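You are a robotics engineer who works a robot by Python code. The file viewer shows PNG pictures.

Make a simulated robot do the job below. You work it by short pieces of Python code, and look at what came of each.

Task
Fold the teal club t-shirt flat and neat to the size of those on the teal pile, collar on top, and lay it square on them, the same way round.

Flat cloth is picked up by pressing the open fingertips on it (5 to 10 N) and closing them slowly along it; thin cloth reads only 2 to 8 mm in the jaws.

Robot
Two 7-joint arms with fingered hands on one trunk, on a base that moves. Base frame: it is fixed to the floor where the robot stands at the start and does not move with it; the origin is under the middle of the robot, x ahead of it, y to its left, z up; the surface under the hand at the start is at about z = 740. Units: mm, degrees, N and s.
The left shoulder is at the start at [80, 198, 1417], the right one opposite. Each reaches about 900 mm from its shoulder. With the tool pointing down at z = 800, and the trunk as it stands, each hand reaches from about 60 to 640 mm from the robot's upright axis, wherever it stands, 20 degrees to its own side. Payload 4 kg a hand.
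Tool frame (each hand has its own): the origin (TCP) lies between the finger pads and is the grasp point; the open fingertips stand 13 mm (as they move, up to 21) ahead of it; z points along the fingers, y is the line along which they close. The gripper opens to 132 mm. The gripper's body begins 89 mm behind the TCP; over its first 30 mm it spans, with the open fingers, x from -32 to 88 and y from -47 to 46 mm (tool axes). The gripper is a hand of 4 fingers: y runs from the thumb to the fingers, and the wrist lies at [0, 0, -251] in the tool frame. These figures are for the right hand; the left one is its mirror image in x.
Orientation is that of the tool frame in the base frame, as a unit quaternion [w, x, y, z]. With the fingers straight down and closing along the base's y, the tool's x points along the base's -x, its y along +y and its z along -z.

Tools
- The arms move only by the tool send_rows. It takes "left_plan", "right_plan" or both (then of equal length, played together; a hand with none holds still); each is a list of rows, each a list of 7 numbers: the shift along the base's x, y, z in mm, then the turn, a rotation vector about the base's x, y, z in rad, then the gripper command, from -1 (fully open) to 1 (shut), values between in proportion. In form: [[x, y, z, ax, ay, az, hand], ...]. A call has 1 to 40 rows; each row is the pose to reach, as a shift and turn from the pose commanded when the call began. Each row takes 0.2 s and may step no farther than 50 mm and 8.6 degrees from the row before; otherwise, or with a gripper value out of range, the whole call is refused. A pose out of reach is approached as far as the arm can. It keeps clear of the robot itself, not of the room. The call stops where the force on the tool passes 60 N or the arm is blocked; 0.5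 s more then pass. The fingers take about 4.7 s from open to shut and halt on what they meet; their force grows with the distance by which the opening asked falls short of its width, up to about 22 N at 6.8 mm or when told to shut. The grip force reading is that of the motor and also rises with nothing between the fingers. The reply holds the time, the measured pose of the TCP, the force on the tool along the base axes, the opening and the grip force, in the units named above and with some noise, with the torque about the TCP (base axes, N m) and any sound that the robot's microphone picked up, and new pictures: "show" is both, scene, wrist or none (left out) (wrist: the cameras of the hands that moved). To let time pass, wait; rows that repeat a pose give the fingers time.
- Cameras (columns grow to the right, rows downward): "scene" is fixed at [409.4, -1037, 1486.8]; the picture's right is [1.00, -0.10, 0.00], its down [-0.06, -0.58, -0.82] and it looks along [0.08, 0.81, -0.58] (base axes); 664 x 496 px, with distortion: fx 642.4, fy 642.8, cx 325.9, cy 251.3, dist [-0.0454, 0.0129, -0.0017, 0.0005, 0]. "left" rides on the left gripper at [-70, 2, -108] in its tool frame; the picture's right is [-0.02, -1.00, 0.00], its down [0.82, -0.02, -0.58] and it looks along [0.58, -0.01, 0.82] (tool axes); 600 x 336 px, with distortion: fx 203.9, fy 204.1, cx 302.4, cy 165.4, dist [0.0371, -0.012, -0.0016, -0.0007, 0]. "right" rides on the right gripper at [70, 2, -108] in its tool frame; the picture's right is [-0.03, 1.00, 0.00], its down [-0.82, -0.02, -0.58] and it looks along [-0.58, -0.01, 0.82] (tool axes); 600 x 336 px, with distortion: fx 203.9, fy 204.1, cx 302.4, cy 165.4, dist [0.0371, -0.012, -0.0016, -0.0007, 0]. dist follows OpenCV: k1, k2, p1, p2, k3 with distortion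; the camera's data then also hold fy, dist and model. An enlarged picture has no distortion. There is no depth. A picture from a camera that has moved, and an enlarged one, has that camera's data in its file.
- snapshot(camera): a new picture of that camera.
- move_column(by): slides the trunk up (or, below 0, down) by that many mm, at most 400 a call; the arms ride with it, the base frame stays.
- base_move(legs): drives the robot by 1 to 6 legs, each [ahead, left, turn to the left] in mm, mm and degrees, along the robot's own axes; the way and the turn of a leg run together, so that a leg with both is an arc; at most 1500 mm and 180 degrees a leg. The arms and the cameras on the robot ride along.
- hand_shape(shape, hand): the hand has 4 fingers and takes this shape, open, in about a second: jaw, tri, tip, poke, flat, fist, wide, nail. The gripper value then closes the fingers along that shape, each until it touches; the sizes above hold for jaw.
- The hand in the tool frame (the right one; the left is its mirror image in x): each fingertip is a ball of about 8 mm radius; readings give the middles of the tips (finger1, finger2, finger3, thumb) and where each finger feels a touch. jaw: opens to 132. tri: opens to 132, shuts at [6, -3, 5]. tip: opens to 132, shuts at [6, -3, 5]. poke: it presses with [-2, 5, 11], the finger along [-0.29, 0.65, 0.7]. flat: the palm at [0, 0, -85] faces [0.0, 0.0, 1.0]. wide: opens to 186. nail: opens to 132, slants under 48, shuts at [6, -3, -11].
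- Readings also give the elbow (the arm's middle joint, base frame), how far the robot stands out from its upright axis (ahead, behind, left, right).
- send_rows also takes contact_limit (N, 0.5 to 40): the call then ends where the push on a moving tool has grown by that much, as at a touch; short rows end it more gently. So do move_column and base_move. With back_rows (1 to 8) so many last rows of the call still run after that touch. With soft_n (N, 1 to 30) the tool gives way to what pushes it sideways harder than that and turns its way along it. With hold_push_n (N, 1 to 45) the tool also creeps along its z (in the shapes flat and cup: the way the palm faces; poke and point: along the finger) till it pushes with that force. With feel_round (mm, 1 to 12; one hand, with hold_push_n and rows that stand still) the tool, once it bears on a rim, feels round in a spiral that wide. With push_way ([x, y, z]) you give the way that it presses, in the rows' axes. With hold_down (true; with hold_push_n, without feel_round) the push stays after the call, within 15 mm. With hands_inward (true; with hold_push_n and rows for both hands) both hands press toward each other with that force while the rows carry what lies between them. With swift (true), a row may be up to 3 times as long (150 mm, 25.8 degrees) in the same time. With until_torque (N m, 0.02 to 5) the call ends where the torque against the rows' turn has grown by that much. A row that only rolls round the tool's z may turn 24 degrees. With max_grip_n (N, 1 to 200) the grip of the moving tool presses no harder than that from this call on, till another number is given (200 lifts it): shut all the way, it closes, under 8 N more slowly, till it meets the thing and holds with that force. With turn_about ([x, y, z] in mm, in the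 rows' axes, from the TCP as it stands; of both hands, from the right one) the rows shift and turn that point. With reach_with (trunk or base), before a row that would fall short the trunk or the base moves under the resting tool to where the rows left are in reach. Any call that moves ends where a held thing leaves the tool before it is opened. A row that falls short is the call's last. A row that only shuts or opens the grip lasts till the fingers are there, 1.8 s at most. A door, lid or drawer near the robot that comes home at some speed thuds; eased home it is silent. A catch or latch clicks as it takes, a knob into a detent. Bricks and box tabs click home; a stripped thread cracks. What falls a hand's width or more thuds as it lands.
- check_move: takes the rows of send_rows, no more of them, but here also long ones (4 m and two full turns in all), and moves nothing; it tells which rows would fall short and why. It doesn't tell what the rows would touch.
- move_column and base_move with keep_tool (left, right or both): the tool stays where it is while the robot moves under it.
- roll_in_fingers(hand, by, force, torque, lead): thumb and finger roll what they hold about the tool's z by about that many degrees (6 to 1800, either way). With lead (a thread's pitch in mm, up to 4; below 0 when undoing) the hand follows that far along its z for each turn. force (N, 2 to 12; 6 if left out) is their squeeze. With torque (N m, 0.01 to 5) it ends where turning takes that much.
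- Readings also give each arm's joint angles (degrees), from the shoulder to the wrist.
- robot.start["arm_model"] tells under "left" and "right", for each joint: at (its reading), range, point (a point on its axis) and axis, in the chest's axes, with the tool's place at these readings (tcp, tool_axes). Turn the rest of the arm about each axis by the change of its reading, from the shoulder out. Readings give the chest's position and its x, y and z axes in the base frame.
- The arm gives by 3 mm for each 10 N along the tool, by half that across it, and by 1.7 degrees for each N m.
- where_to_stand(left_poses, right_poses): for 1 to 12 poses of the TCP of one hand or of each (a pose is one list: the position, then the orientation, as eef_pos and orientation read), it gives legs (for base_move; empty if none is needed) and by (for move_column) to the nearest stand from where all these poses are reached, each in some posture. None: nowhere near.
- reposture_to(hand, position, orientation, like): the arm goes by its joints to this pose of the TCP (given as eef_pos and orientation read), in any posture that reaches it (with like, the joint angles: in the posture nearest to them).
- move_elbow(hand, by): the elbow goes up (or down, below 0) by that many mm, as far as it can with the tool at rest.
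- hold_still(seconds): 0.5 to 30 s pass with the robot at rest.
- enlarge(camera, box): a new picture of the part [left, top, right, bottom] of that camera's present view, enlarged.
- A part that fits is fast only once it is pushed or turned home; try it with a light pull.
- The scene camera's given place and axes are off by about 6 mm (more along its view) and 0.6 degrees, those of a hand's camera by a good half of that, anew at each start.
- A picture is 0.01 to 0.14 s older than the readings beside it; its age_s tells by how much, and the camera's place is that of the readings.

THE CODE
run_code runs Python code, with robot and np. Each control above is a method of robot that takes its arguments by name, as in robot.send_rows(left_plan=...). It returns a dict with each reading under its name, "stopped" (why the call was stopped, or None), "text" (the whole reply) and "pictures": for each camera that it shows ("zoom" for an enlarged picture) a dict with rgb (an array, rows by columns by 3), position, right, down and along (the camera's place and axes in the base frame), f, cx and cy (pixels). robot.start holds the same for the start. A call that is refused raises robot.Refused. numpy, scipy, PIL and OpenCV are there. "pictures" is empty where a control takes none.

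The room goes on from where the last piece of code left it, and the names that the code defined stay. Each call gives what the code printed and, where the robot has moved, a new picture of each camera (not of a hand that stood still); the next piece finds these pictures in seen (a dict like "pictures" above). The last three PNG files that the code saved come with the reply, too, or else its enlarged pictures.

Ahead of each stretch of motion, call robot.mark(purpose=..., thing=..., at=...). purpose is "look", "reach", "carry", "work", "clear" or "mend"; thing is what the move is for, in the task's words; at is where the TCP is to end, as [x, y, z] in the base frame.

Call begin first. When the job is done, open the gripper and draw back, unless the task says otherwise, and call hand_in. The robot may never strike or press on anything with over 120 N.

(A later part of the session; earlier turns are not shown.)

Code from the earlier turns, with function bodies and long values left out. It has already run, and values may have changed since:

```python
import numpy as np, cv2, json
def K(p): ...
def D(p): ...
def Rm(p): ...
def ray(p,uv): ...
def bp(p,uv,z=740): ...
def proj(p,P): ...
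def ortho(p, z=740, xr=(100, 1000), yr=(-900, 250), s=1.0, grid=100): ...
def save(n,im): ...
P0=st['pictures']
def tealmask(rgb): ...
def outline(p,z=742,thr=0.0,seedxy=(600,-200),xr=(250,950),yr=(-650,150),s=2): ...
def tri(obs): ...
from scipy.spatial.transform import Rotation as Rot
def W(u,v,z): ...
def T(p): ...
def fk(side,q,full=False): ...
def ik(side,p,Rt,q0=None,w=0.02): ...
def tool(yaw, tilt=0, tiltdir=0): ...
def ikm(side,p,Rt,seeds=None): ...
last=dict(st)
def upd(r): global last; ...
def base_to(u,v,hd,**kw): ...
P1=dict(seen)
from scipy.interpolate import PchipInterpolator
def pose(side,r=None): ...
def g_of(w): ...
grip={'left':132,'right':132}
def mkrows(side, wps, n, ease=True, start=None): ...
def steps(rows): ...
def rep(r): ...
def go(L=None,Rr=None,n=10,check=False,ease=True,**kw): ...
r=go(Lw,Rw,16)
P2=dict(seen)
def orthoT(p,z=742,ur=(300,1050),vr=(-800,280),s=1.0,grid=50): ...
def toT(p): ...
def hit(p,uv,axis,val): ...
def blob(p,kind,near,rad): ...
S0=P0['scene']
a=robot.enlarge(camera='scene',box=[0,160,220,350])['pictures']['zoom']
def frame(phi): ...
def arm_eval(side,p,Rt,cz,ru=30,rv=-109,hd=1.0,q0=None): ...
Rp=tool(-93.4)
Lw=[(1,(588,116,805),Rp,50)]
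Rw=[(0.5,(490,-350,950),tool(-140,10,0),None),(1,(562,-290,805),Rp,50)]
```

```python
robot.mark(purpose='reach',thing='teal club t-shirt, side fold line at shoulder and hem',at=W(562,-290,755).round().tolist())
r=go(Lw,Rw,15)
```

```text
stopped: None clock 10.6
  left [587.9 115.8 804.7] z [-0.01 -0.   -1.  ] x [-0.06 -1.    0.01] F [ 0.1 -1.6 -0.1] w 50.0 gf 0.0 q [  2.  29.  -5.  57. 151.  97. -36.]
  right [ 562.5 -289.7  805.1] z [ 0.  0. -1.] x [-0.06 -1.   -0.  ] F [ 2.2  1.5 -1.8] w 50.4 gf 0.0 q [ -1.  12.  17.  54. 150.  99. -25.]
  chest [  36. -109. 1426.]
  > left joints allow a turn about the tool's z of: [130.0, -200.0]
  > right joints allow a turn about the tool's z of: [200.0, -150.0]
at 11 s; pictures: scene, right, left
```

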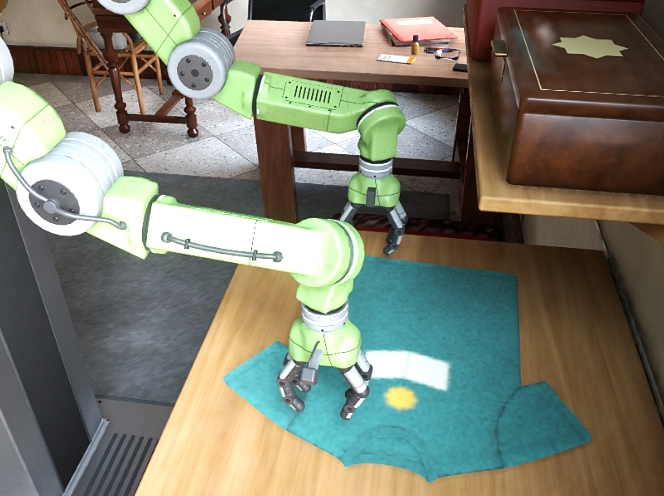

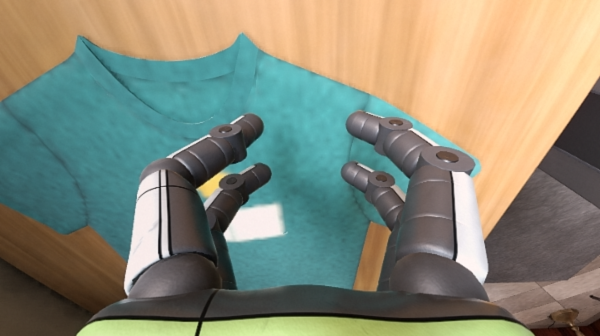

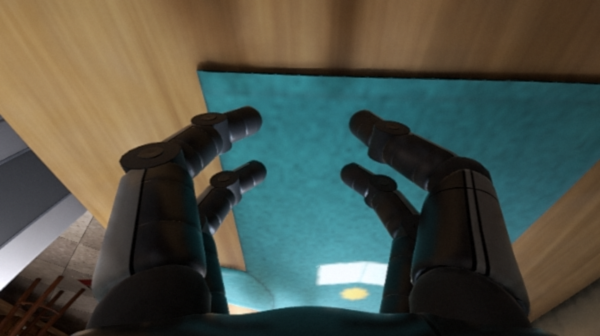

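```python
P3=dict(seen)
def bpT(p,uv,z=743): return bp(toT(p),uv,z)
for z in [740,744]:
    print(z,'neck',bpT(P3['right'],[(79,35),(243,32)],z).round(1),'hem',bpT(P3['left'],[(198,70),(590,83)],z).round(1),'pit',bpT(P3['right'],[(371,222),(86,227)],z).round(1))
X,e=tri([(P3['right'],(243,32)),(P2['right'],(336,91.5)),(P0['right'],(220,150))]);print(T(X),e)
X,e=tri([(P3['left'],(198,70)),(P0['left'],(276,11)),(P1['left'],(89,50))]);print(T(X),e)
def marks(im,pts,ur,vr,s,col=(255,0,0),r=8):
    for p in pts: cv2.circle(im,(int((vr[1]-p[1])*s),int((ur[1]-p[0])*s)),int(r*s),col,1)
def tips(side,z=None):
    p,Rr=pose(side);return p+np.array(last[side+'_fingertips'])@Rr.T
ur,vr=(460,760),(-400,-180);im=orthoT(P3['right'],743,ur,vr,3,20);marks(im,tips('right'),ur,vr,3);save('o1.png',im)
ur,vr=(460,760),(0,200);im=orthoT(P3['left'],743,ur,vr,3,20);marks(im,tips('left'),ur,vr,3);save('o2.png',im)
```

```text
740 neck [[ 713.3 -362.   740. ]
 [ 598.6 -355.1  740. ]] hem [[507.5 156.9 740. ]
 [813.8 136.1 740. ]] pit [[ 486.5 -140.3  740. ]
 [ 851.9 -163.9  740. ]]
744 neck [[ 709.7 -361.9  744. ]
 [ 597.6 -355.3  744. ]] hem [[509.4 157.6 744. ]
 [808.6 137.3 744. ]] pit [[ 488.1 -145.4  744. ]
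 [ 845.1 -168.4  744. ]]
[ 599.74237513 -351.29048059  735.22926419] [3.7, 2.9, 2.2]
[511.09604929 155.50820815 744.81038541] [2.6, 2.5, 0.6]
at 11 s; pictures: o1.png, o2.png
```

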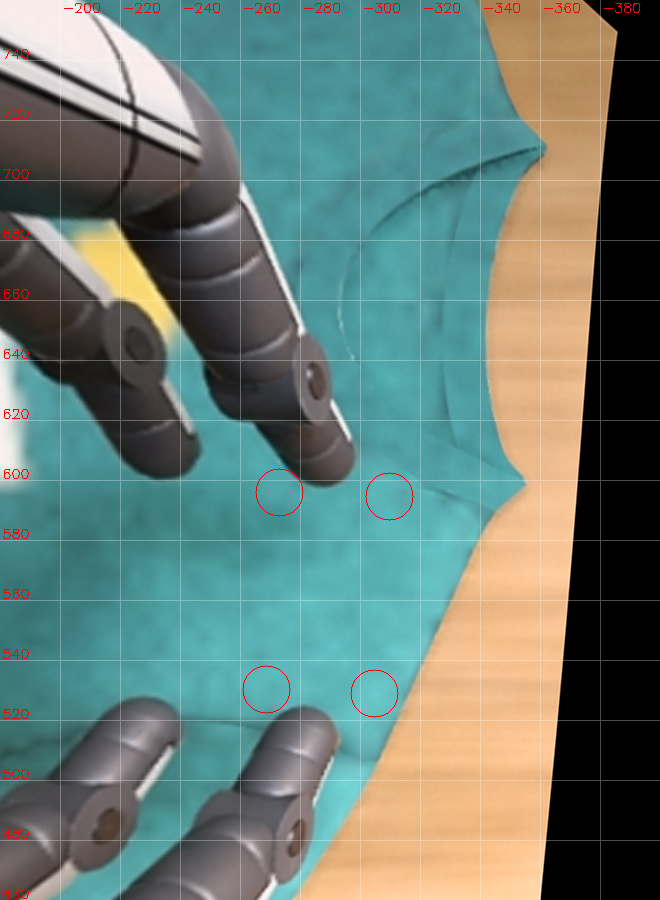

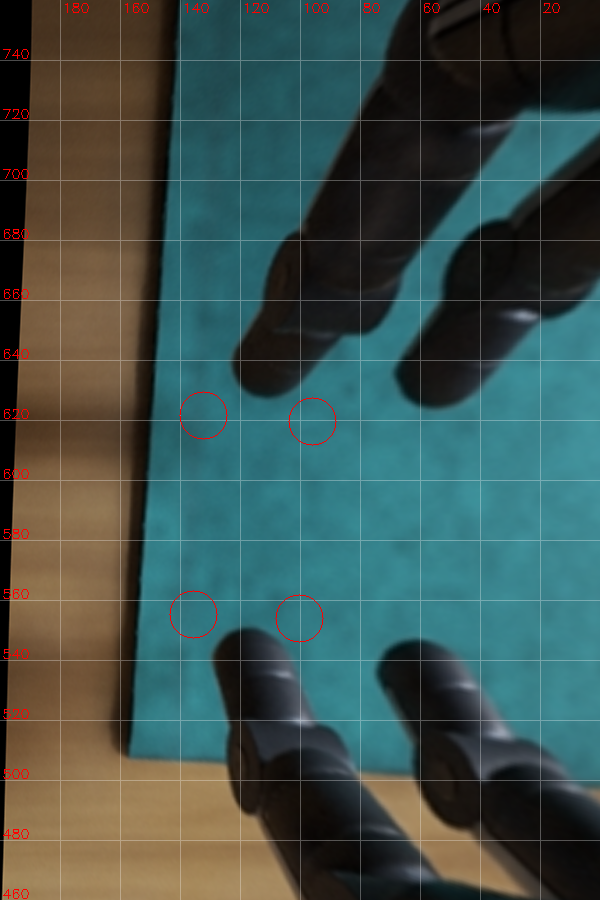

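```python
r=go([(1,(588,119,763),Rp,None)],[(1,(563,-291,763),Rp,None)],4)
def still(side,ws): return [[0,0,0,0,0,0,g_of(w)] for w in ws]
r=upd(robot.send_rows(left_plan=still('left',[50]*6),right_plan=still('right',[50]*6),hold_push_n=7));rep(r)
print(r['text'])
```

```text
stopped: None clock 12.0
  left [587.5 118.4 764. ] z [ 0.01  0.01 -1.  ] x [-0.06 -1.   -0.01] F [1.1 0.2 1.1] w 50.0 gf 0.0 q [  2.  35.  -9.  45. 156.  83. -31.]
  right [ 563.1 -290.7  763.5] z [ 0.  0. -1.] x [-0.06 -1.   -0.  ] F [ 1.7 -0.4 -2.3] w 50.4 gf 0.1 q [ -1.  18.  10.  46. 154.  88. -20.]
  chest [  36. -109. 1426.]
  > left joints allow a turn about the tool's z of: [140.0, -200.0]
  > right joints allow a turn about the tool's z of: [190.0, -150.0]
stopped: None clock 13.6
  left [587.6 118.5 756.5] z [ 0.01  0.   -1.  ] x [-0.06 -1.   -0.01] F [-0.8 -0.7  6.6] w 50.4 gf 0.0 q [  2.  38. -11.  40. 157.  79. -29.]
  right [ 563.3 -290.5  756. ] z [ 0. -0. -1.] x [-0.06 -1.    0.  ] F [-1.2  0.2  8.5] w 49.7 gf 0.1 q [ -1.  20.   8.  44. 155.  85. -19.]
  chest [  33. -109. 1427.]
  > left joints allow a turn about the tool's z of: [140.0, -200.0]
  > right joints allow a turn about the tool's z of: [190.0, -150.0]
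clock: 13.6
left_eef_pos: [598.4, -35.5, 756.5]
left_orientation: [0.004, -0.586, 0.81, -0.001]
left_force: [-1.0, -0.5, 6.6]
left_mean force: [0.14, -0.18, 2.38]
left_ft_torque: [-0.08, 0.18, -0.08]
left_grip_width: 50.4
left_grasp_force: 0.0
left_shape: jaw
left_fingertips: [[-17.6, 33.7, 5.5], [17.5, 32.9, 5.2], [18.0, -32.9, 5.9], [-18.3, -32.7, 4.9]]
left_joint angles: [2.3, 37.8, -10.7, 39.9, 157.4, 78.7, -28.9]
left_elbow: [335.0, 17.0, 1151.0]
right_eef_pos: [470.4, -424.8, 756.0]
right_orientation: [0.0, -0.586, 0.811, -0.001]
right_force: [-1.1, 0.5, 8.5]
right_mean force: [0.16, -0.78, 4.33]
right_ft_torque: [0.08, 0.18, 0.08]
right_grip_width: 49.7
right_grasp_force: 0.1
right_shape: jaw
right_fingertips: [[17.2, 32.7, 3.9], [-18.8, 33.4, 4.7], [-18.4, -32.2, 5.6], [18.2, -33.2, 4.8]]
right_joint angles: [-1.0, 20.3, 7.7, 43.7, 155.4, 84.9, -19.1]
right_elbow: [198.0, -362.0, 1128.0]
left joints allow a turn about the tool's z of: [140.0, -200.0]
right joints allow a turn about the tool's z of: [190.0, -150.0]
trunk travel left (down, up): [-826.0, 14.0]
robot x, y, heading: [1.5, -112.4, -13.8]
stands out: [630.0, 280.0, 310.0, 280.0]
chest position: [3.6, -114.1, 1426.6]
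chest axes: [[0.9711, -0.2387, -0.0006], [0.2387, 0.9711, 0.0], [0.0006, -0.0001, 1.0]]
at 14 s; pictures: scene, right, left
```

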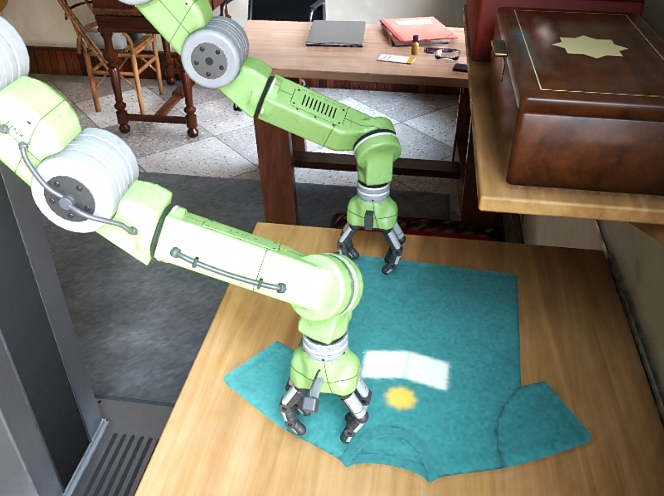

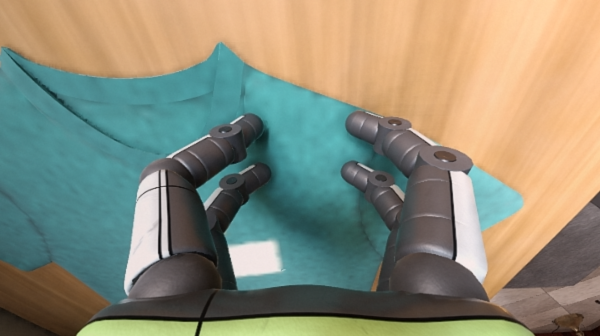

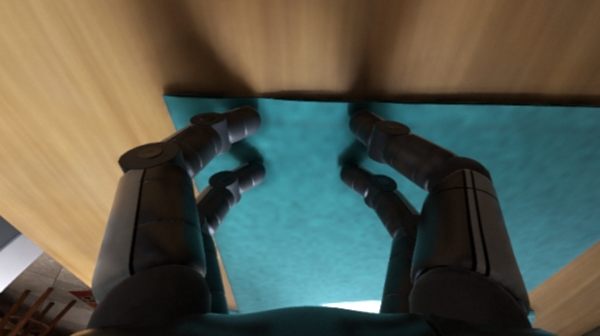

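```python
P4=dict(seen)
robot.mark(purpose='work',thing='teal club t-shirt, pinch the side fold line',at=W(563,-291,756).round().tolist())
ws=list(np.linspace(50,0,14)[1:])+[0,0]
r=upd(robot.send_rows(left_plan=still('left',ws),right_plan=still('right',ws),hold_push_n=7));rep(r)
grip.update(left=0,right=0)
```

```text
stopped: None clock 20.7
  left [588.8 118.3 754.9] z [ 0.01  0.01 -1.  ] x [-0.06 -1.   -0.01] F [-0.4 -0.7  6.7] w 6.3 gf 22.5 q [  2.  38. -11.  40. 158.  78. -29.]
  right [ 564.6 -290.7  754. ] z [ 0.01 -0.   -1.  ] x [-0.06 -1.    0.  ] F [ 3.7 -0.4  6.7] w 10.5 gf 22.3 q [ -1.  20.   8.  44. 155.  84. -19.]
  chest [  34. -109. 1426.]
  > left joints allow a turn about the tool's z of: [140.0, -200.0]
  > right joints allow a turn about the tool's z of: [190.0, -150.0]
at 21 s; pictures: scene, right, left
```

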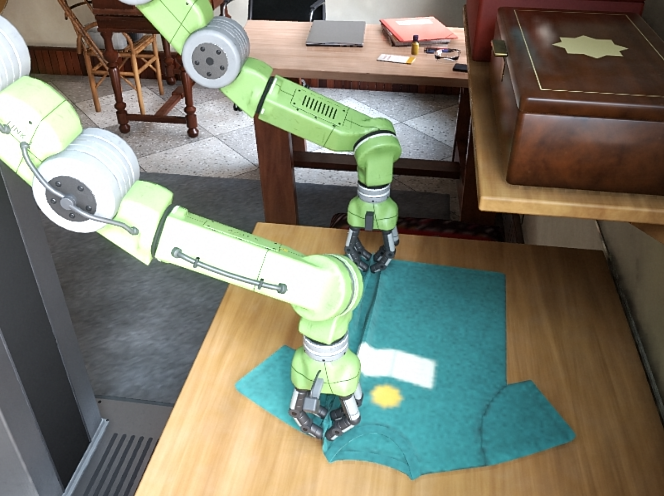

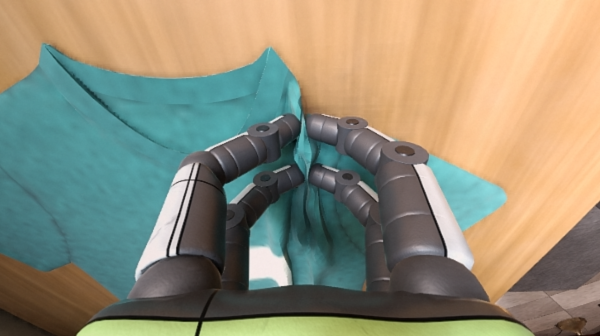

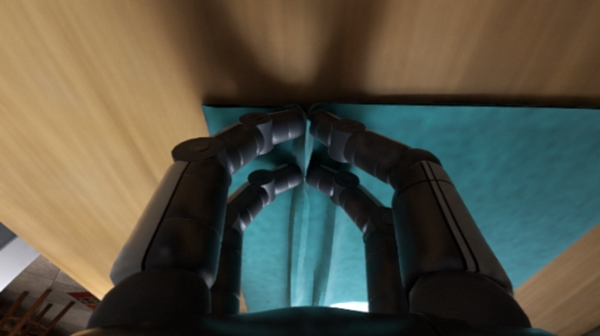

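```python
P5=dict(seen)
def zoom(cam,box,name=None,gam=1.0,fx=1.5):
    z=robot.enlarge(camera=cam,box=box)['pictures']['zoom']
    if name: save(name,cv2.resize((255*(z['rgb']/255.)**gam).astype(np.uint8),None,fx=fx,fy=fx,interpolation=cv2.INTER_CUBIC))
    return z
zoom('right',[220,40,400,290],'z1.png',fx=2);zoom('left',[220,80,400,300],'z2.png',0.6,fx=2)
save('o1.png',orthoT(P5['scene'],743,(320,1000),(-460,260),1.5))
print(r['text'])
```

```text
clock: 20.7
left_eef_pos: [599.5, -36.0, 754.9]
left_orientation: [0.005, -0.586, 0.81, -0.002]
left_force: [-0.6, -0.6, 6.7]
left_mean force: [0.16, -0.72, 6.81]
left_ft_torque: [-0.06, -0.03, -0.21]
left_grip_width: 6.3
left_grasp_force: 22.5
left_shape: jaw
left_fingertips: [[-18.2, 7.4, 2.2], [17.9, 8.9, 4.7], [18.0, -8.0, 4.5], [-18.2, -8.0, 3.4]]
left_joint angles: [2.3, 37.8, -10.7, 39.6, 157.6, 78.0, -28.6]
left_elbow: [335.0, 17.0, 1151.0]
right_eef_pos: [471.6, -425.3, 754.0]
right_orientation: [0.001, -0.586, 0.811, -0.004]
right_force: [3.5, -1.3, 6.7]
right_mean force: [1.44, -0.84, 6.73]
right_ft_torque: [0.17, 0.53, -0.11]
right_grip_width: 10.5
right_grasp_force: 22.3
right_shape: jaw
right_fingertips: [[18.1, 7.4, 3.3], [-17.7, 8.8, 2.7], [-17.5, -8.4, 3.5], [19.1, -9.3, 2.8]]
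right_joint angles: [-1.1, 20.4, 7.5, 43.6, 155.4, 84.2, -18.7]
right_elbow: [198.0, -362.0, 1128.0]
left joints allow a turn about the tool's z of: [140.0, -200.0]
right joints allow a turn about the tool's z of: [190.0, -150.0]
trunk travel left (down, up): [-826.0, 14.0]
robot x, y, heading: [1.5, -112.4, -13.8]
stands out: [620.0, 280.0, 310.0, 280.0]
chest position: [4.7, -114.3, 1426.5]
chest axes: [[0.9711, -0.2387, -0.0014], [0.2387, 0.9711, 0.0], [0.0014, -0.0003, 1.0]]
at 21 s; pictures: z1.png, z2.png, o1.png
```

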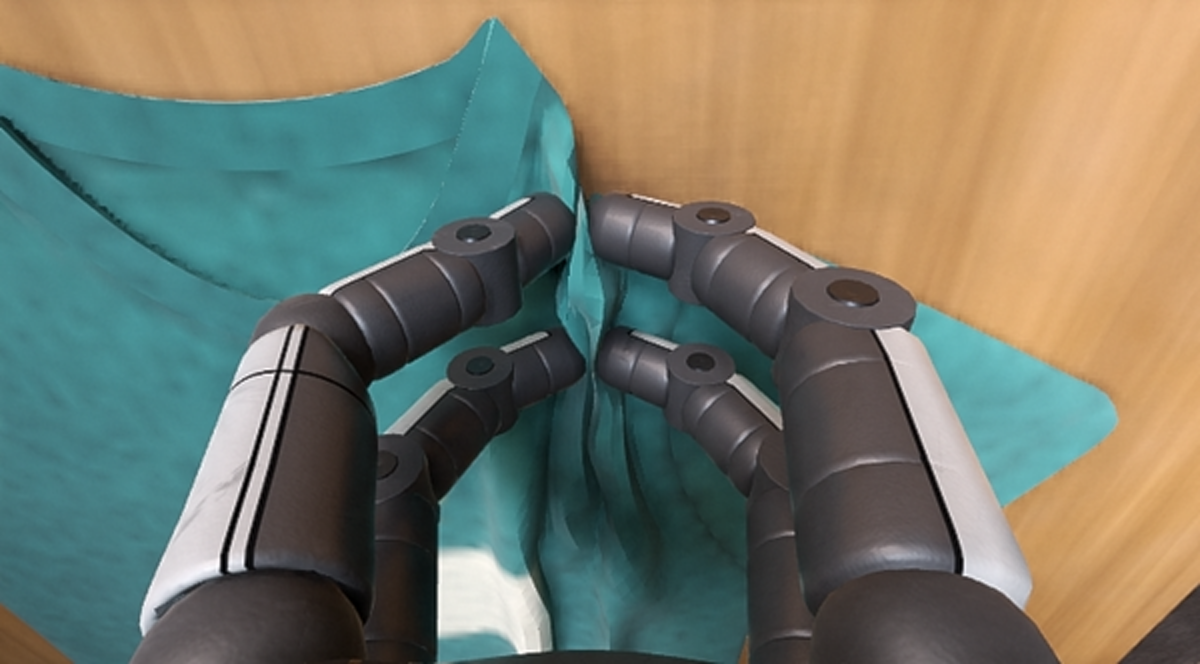

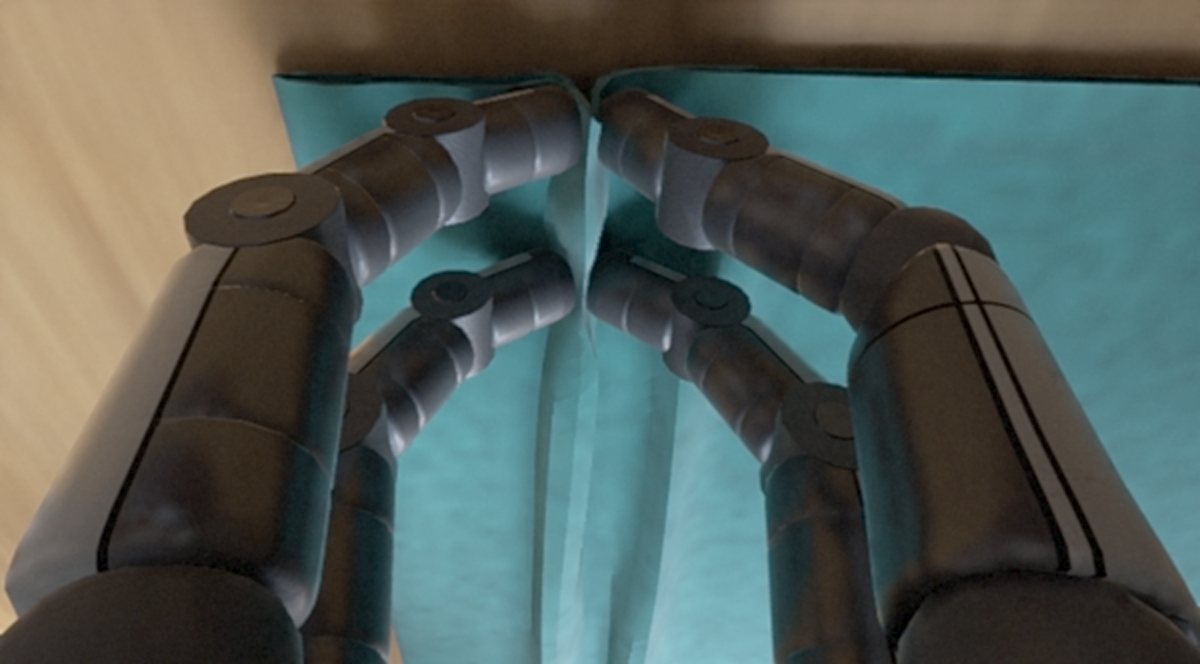

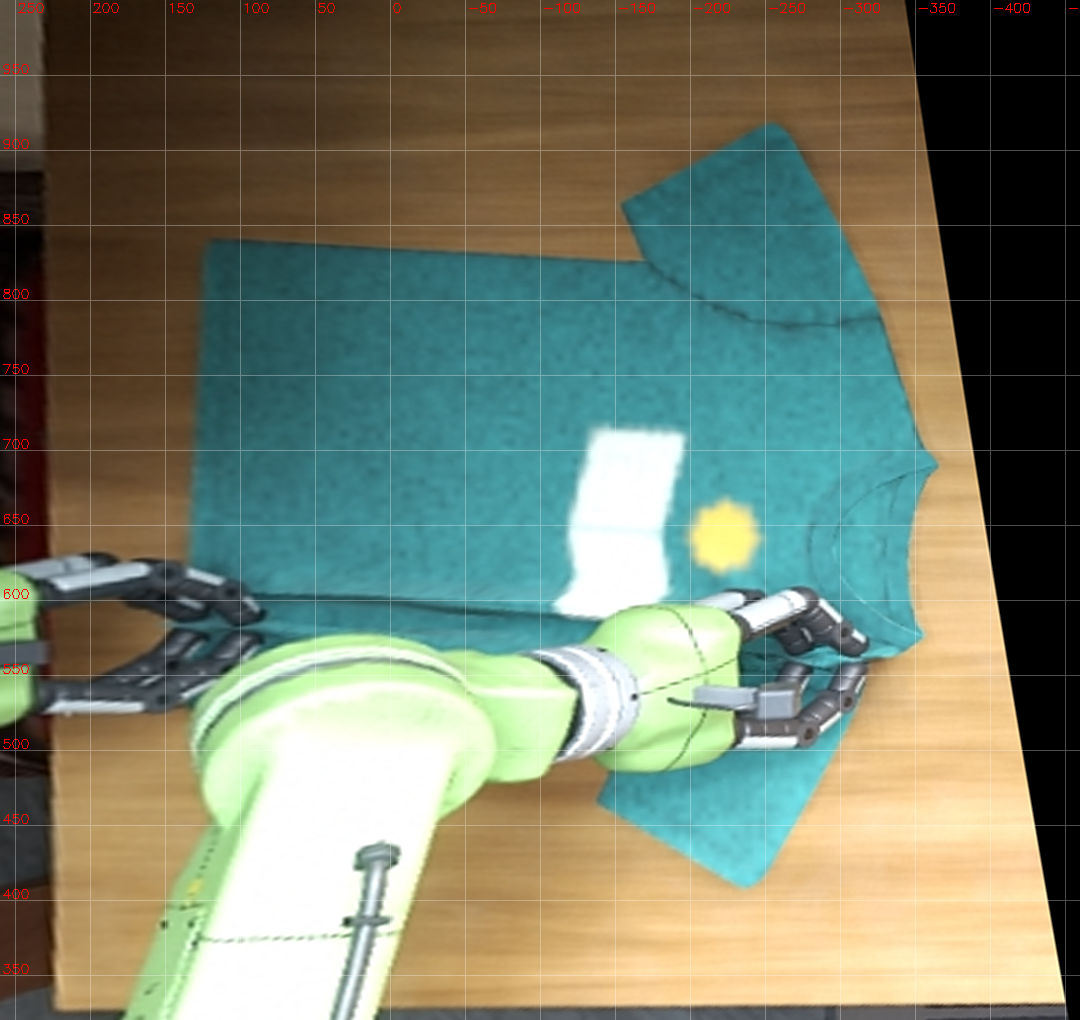

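```python
HD=205.6
def pairw(keys,hd=None):
    # keys: (t,M,phi,tilt,opening)
    Lw=[];Rw=[]
    for t,M,phi,tl,g in keys:
        ea,eb=frame(phi);Rr=tool(-90+phi,tl,phi);M=np.array(M,float);h=hd or HD
        Lw.append((t,M-h*ea,Rr,g));Rw.append((t,M+h*ea,Rr,g))
    return Lw,Rw
def dense(k0,keys,m=24):
    ks=[k0]+keys;ts=[k[0] for k in ks];A=np.array([[*k[1],k[2],k[3]] for k in ks],float)
    f=PchipInterpolator(ts,A);return [(t,f(t)[:3],f(t)[3],f(t)[4],None) for t in np.linspace(0,1,m+1)[1:]]
M0=(pose('left')[0]+pose('right')[0])/2;print(M0)
keys=dense((0,M0,-3.4,0),[(0.15,M0+[-2,0,55],-3.4,2),(0.55,(535,-120,965),7,15),(1,(448,-177,1120),25,29)])
Lw,Rw=pairw(keys)
go(Lw,Rw,18,check=True)
```

```text
[576.70082984 -86.19383892 754.45      ]
{'left_plan': (np.float64(33.1), 3.5), 'right_plan': (np.float64(27.9), 3.5)}
every row is in reach
left fingertips at the last pose, as now bent (base frame): [[343.0, -66.0, 1110.0], [349.0, -101.0, 1108.0], [363.0, -99.0, 1116.0], [356.0, -64.0, 1116.0]]
right fingertips at the last pose, as now bent (base frame): [[421.0, -506.0, 1109.0], [413.0, -471.0, 1108.0], [427.0, -468.0, 1117.0], [435.0, -505.0, 1117.0]]
at 21 s; pictures: scene
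```

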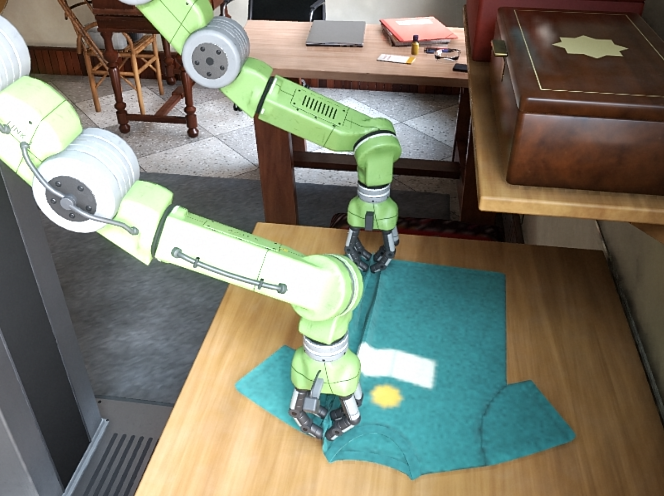

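```python
robot.mark(purpose='work',thing='teal club t-shirt, fold the sides under',at=W(*Rw[-1][1]).round().tolist())
r=go(Lw,Rw,18)
```

```text
stopped: None clock 25.5
  left [ 360.4    9.4 1115.8] z [ 0.44  0.2  -0.88] x [ 0.42 -0.91  0.  ] F [ 1.7 -1.8  0.5] w 5.9 gf 22.0 q [-44. -49.  59. 121.  82. 158. -18.]
  right [ 532.5 -363.7 1115.7] z [ 0.43  0.2  -0.88] x [ 0.42 -0.91  0.  ] F [ 1.2 -1.7 -0.6] w 10.1 gf 21.9 q [ 20. -20.  57.  94. 146. 141. -88.]
  chest [  33. -110. 1430.]
  > left joints allow a turn about the tool's z of: [170.0, -190.0]
  > right joints allow a turn about the tool's z of: [270.0, -90.0]
at 26 s; pictures: scene, right, left
```

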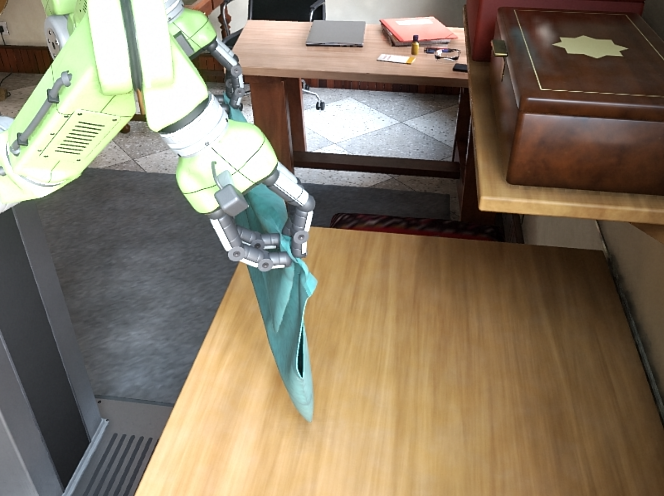

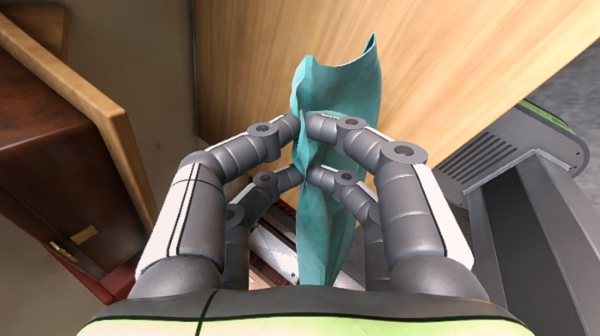

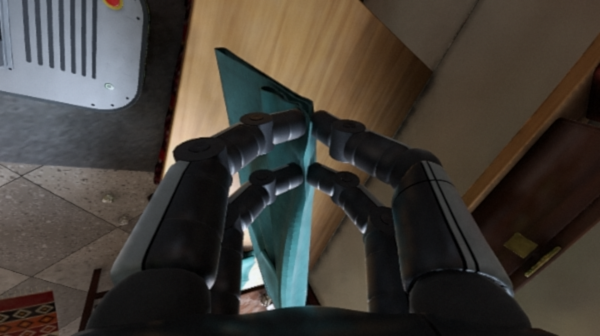

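```python
P6=dict(seen)
zA=zoom('scene',[190,170,400,440],'z1.png',0.8,fx=2);zoom('right',[230,20,430,250],'z2.png',fx=2);zoom('left',[170,30,370,310],'z3.png',0.6,fx=2)
Sx=toT(P6['scene'])
print(proj(Sx,[[532.5,-363.7,1115.7],[360.4,9.4,1115.8]]))
ea,eb=frame(25)
tipg=pose('right')[0]-62*ea
for zt in [743,755,770]: print(zt,bp(Sx,[(309,422)],zt).round(),proj(Sx,[[*tipg[:2],zt]]).round())
```

```text
[[287.03065252 237.87375054]
 [228.71446558  93.25624253]]
743 [[ 536. -291.  743.]] [[287. 428.]]
755 [[ 538. -301.  755.]] [[286. 423.]]
770 [[ 541. -313.  770.]] [[286. 416.]]
at 27 s; pictures: z1.png, z2.png, z3.png
```

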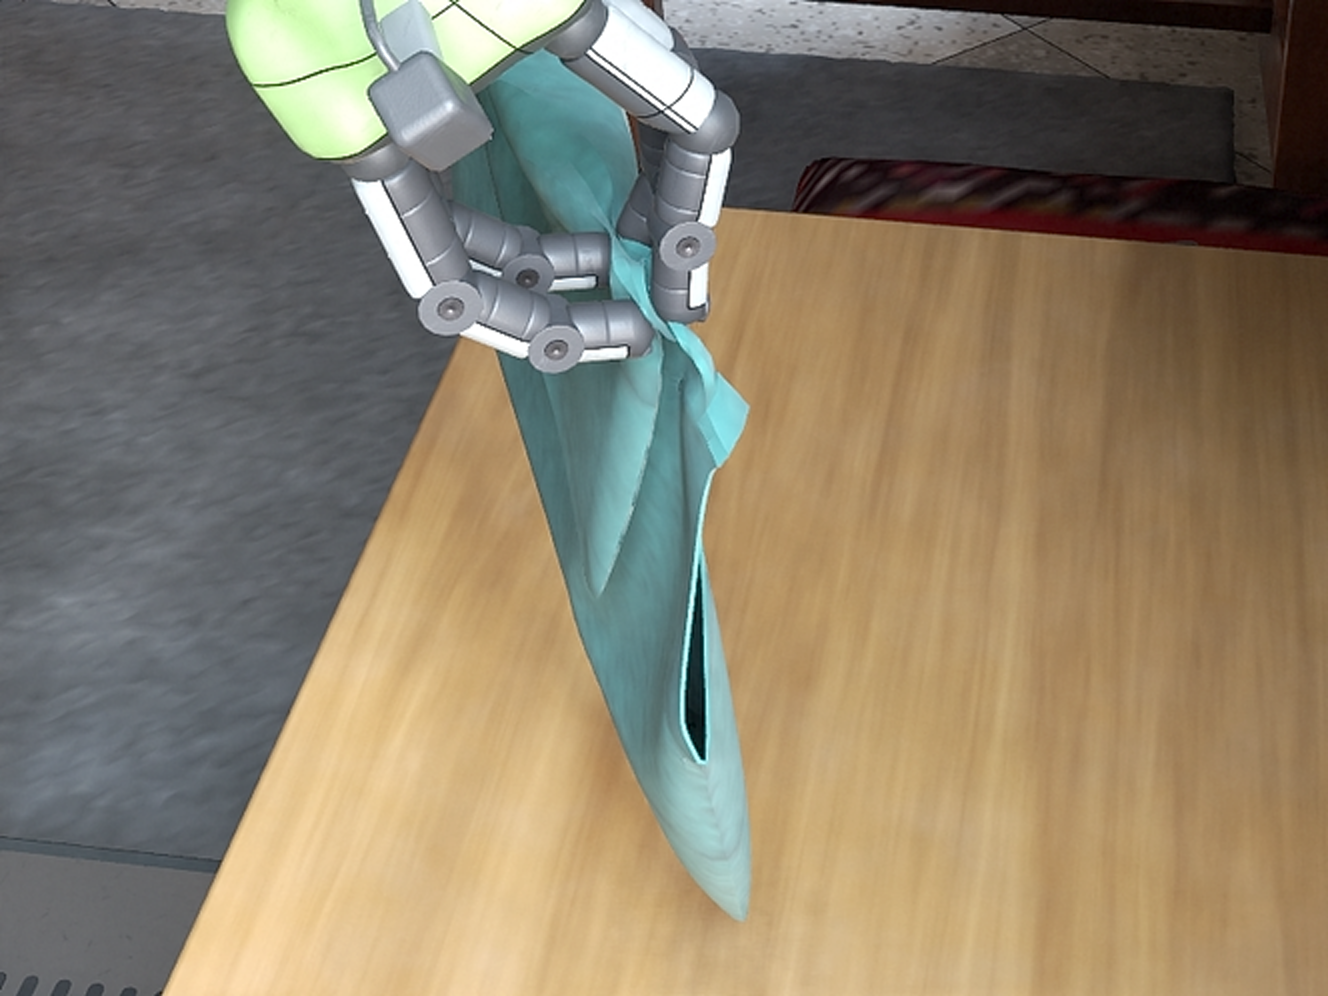

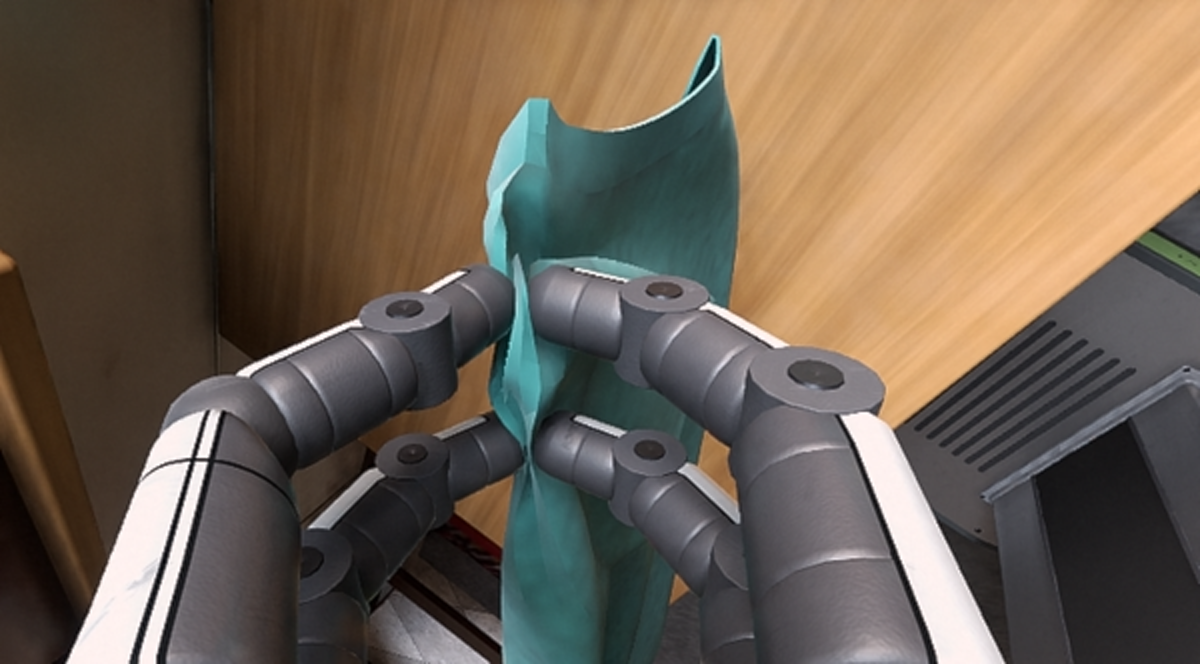

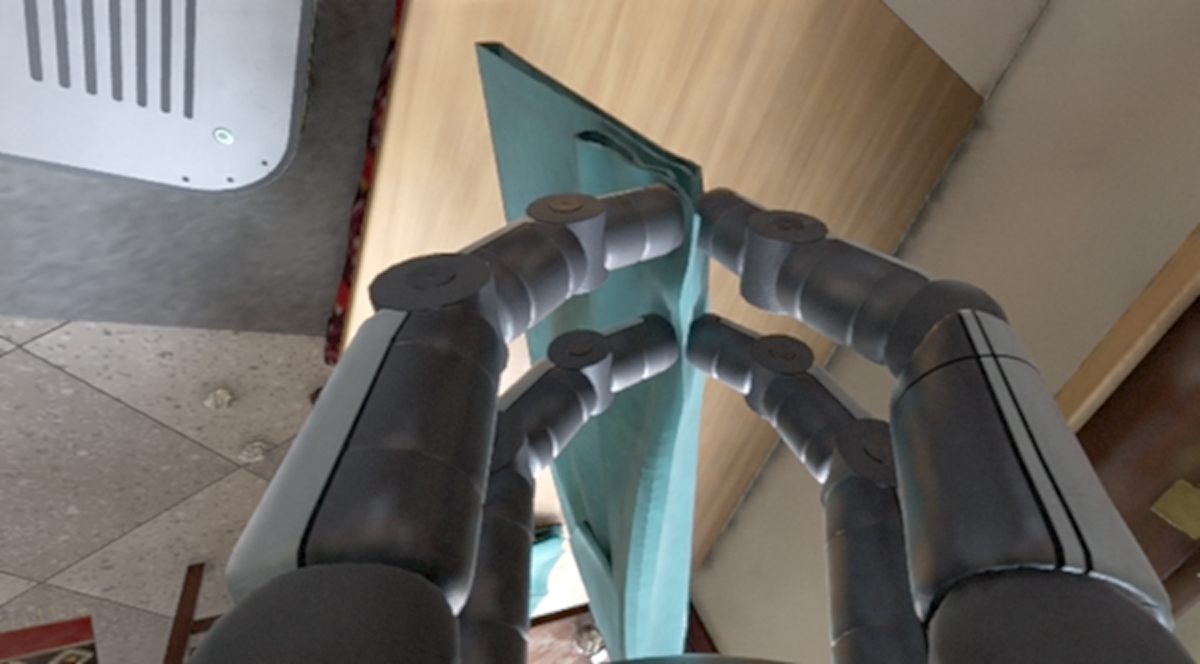

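```python
PHI=25;ea,eb=frame(PHI)
MA=(pose('left')[0]+pose('right')[0])/2
def Mb(b,z,da=0):
    m=MA+(b+118.5)*eb+da*ea;m[2]=z;return m
keys=dense((0,MA,PHI,29),[(0.22,Mb(-66,1092,2),PHI,28),(0.48,Mb(-8,1042,4),PHI,27),(1,Mb(102,928,6),PHI,25)])
Lw,Rw=pairw(keys)
print(Rw[-1][1])
def shelf_clear(wps):
    best=1e9
    for t,p,Rr,g in wps:
        for loc,rad in [((0,0,-251),55),((0,0,-190),42),((0,0,-140),50),((0,0,-100),55),((18,60,-40),16),((-18,60,-40),16),((18,-60,-40),16),((-18,-60,-40),16),((75,0,-110),25),((-75,0,-110),25)]:
            c=p+Rr@np.array(loc,float)
            for lo,hi in [((728,-262,1102),(1050,700,1123)),((735,-245,1120),(1050,700,1400))]:
                best=min(best,np.linalg.norm(c-np.clip(c,lo,hi))-rad)
    return round(best)
print(shelf_clear(Lw),shelf_clear(Rw))
go(Lw,Rw,16,check=True)
```

```text
[ 735.67778215 -275.73064521  928.        ]
151 26
{'left_plan': (np.float64(23.5), 0.3), 'right_plan': (np.float64(23.5), 0.3)}
right hand would fall short: row 15, 16 (row 15: joint 5 at its end (1 is at the shoulder); short by 4.0 mm and 0.0 degrees; another posture of the arm reaches the last pose; with reach_with the robot looks for a place from which the rows are in reach)
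left fingertips at the last pose, as now bent (base frame): [[560.0, -33.0, 922.0], [566.0, -68.0, 922.0], [580.0, -66.0, 928.0], [574.0, -30.0, 928.0]]
right fingertips at the last pose, as now bent (base frame): [[639.0, -473.0, 922.0], [632.0, -438.0, 922.0], [646.0, -435.0, 928.0], [654.0, -471.0, 929.0]]
at 27 s; pictures: scene
```

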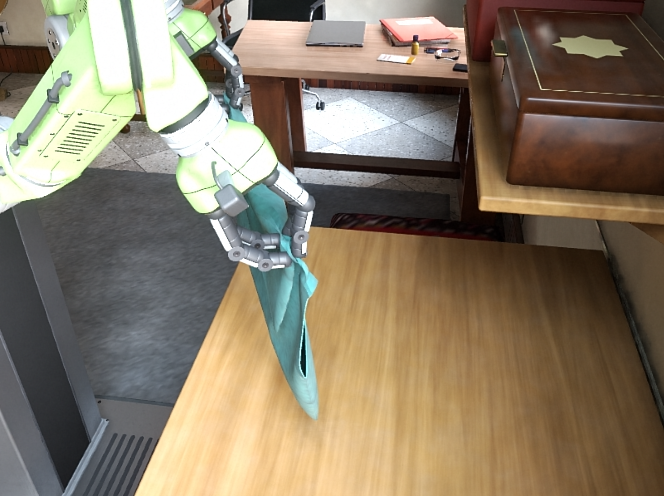

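```python
keys=dense((0,MA,PHI,29),[(0.22,Mb(-64,1092,3),PHI,28),(0.48,Mb(-6,1042,8),PHI,26),(1,Mb(100,928,13),PHI,21.5)])
Lw,Rw=pairw(keys)
print(Rw[-1][1],shelf_clear(Rw))
pl=dict(left_plan=mkrows('left',Lw,16)[0],right_plan=mkrows('right',Rw,16)[0])
t=robot.check_move(**pl)['text'];print(t)
if 'every row is in reach' in t and shelf_clear(Rw)>=22:
    r=go(Lw,Rw,16)
```

```text
[ 736.82349441 -282.92003625  928.        ] 22
every row is in reach
left fingertips at the last pose, as now bent (base frame): [[559.0, -40.0, 923.0], [565.0, -76.0, 923.0], [579.0, -73.0, 927.0], [573.0, -38.0, 927.0]]
right fingertips at the last pose, as now bent (base frame): [[638.0, -480.0, 922.0], [631.0, -445.0, 922.0], [645.0, -442.0, 928.0], [653.0, -479.0, 928.0]]
stopped: None clock 30.8
  left [563.3  89.6 927.5] z [ 0.33  0.16 -0.93] x [ 0.43 -0.9  -0.  ] F [ 1.3 -1.5 -0.4] w 5.9 gf 21.5 q [ -7.  -6.  23.  89. 135. 106.  -4.]
  right [ 736.9 -282.3  926.9] z [ 0.33  0.16 -0.93] x [ 0.43 -0.9  -0.  ] F [ 0.9 -0.2  0.2] w 10.1 gf 21.3 q [  3.  32.  10.  50. 165.  87. -54.]
  chest [  36. -109. 1426.]
  > left joints allow a turn about the tool's z of: [170.0, -180.0]
  > right joints allow a turn about the tool's z of: [220.0, -110.0]
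at 31 s; pictures: scene, right, left
```

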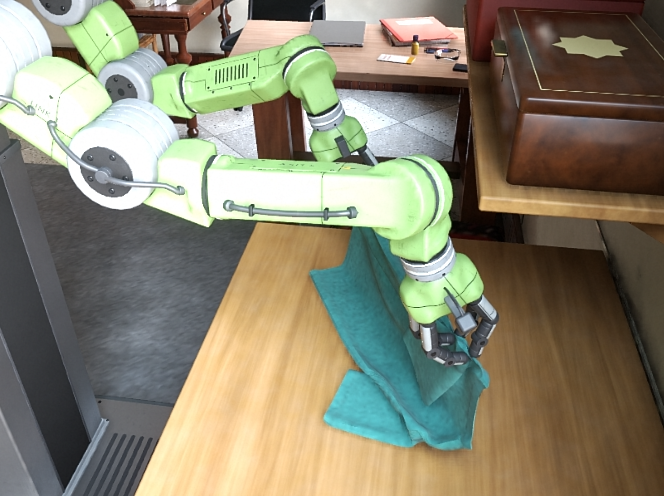

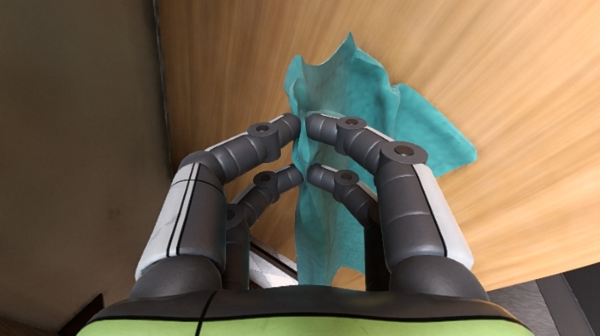

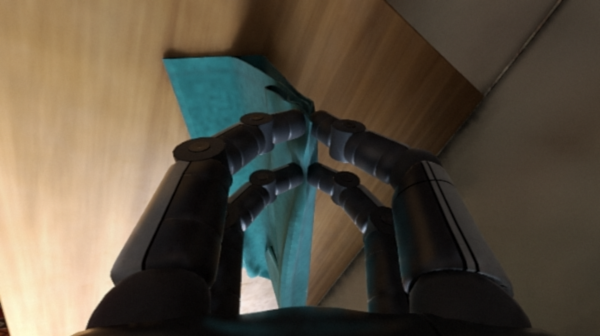

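```python
P7=dict(seen)
zB=zoom('scene',[290,220,520,470],'z1.png',0.8,fx=2);zBr=zoom('right',[270,20,500,200],'z2.png',fx=2);zBl=zoom('left',[140,30,340,300],'z3.png',0.6,fx=2)
MB=(pose('left')[0]+pose('right')[0])/2
def AB(p): d=np.atleast_2d(p)-MB;return np.c_[d@ea,d@eb+100].round(1)
print('hem corner',AB(bpT(P7['left'],[(163,58)],745)),AB(bpT(P7['scene'],[(309,271)],745)))
print('cuff tip',AB(bpT(P7['right'],[(477,157)],745)),AB(bpT(P7['scene'],[(323,419)],745)))
print('cuff low',AB(bpT(P7['scene'],[(349,371)],745)),'pit',AB(bpT(P7['scene'],[(364,372)],745)))
```

```text
hem corner [[-237.5   12.1]] [[-223.5    5.4]]
cuff tip [[127.9 -61. ]] [[130.3 -64.8]]
cuff low [[48.3  0.7]] pit [[56.8 22.8]]
at 31 s; pictures: z1.png, z2.png, z3.png
```

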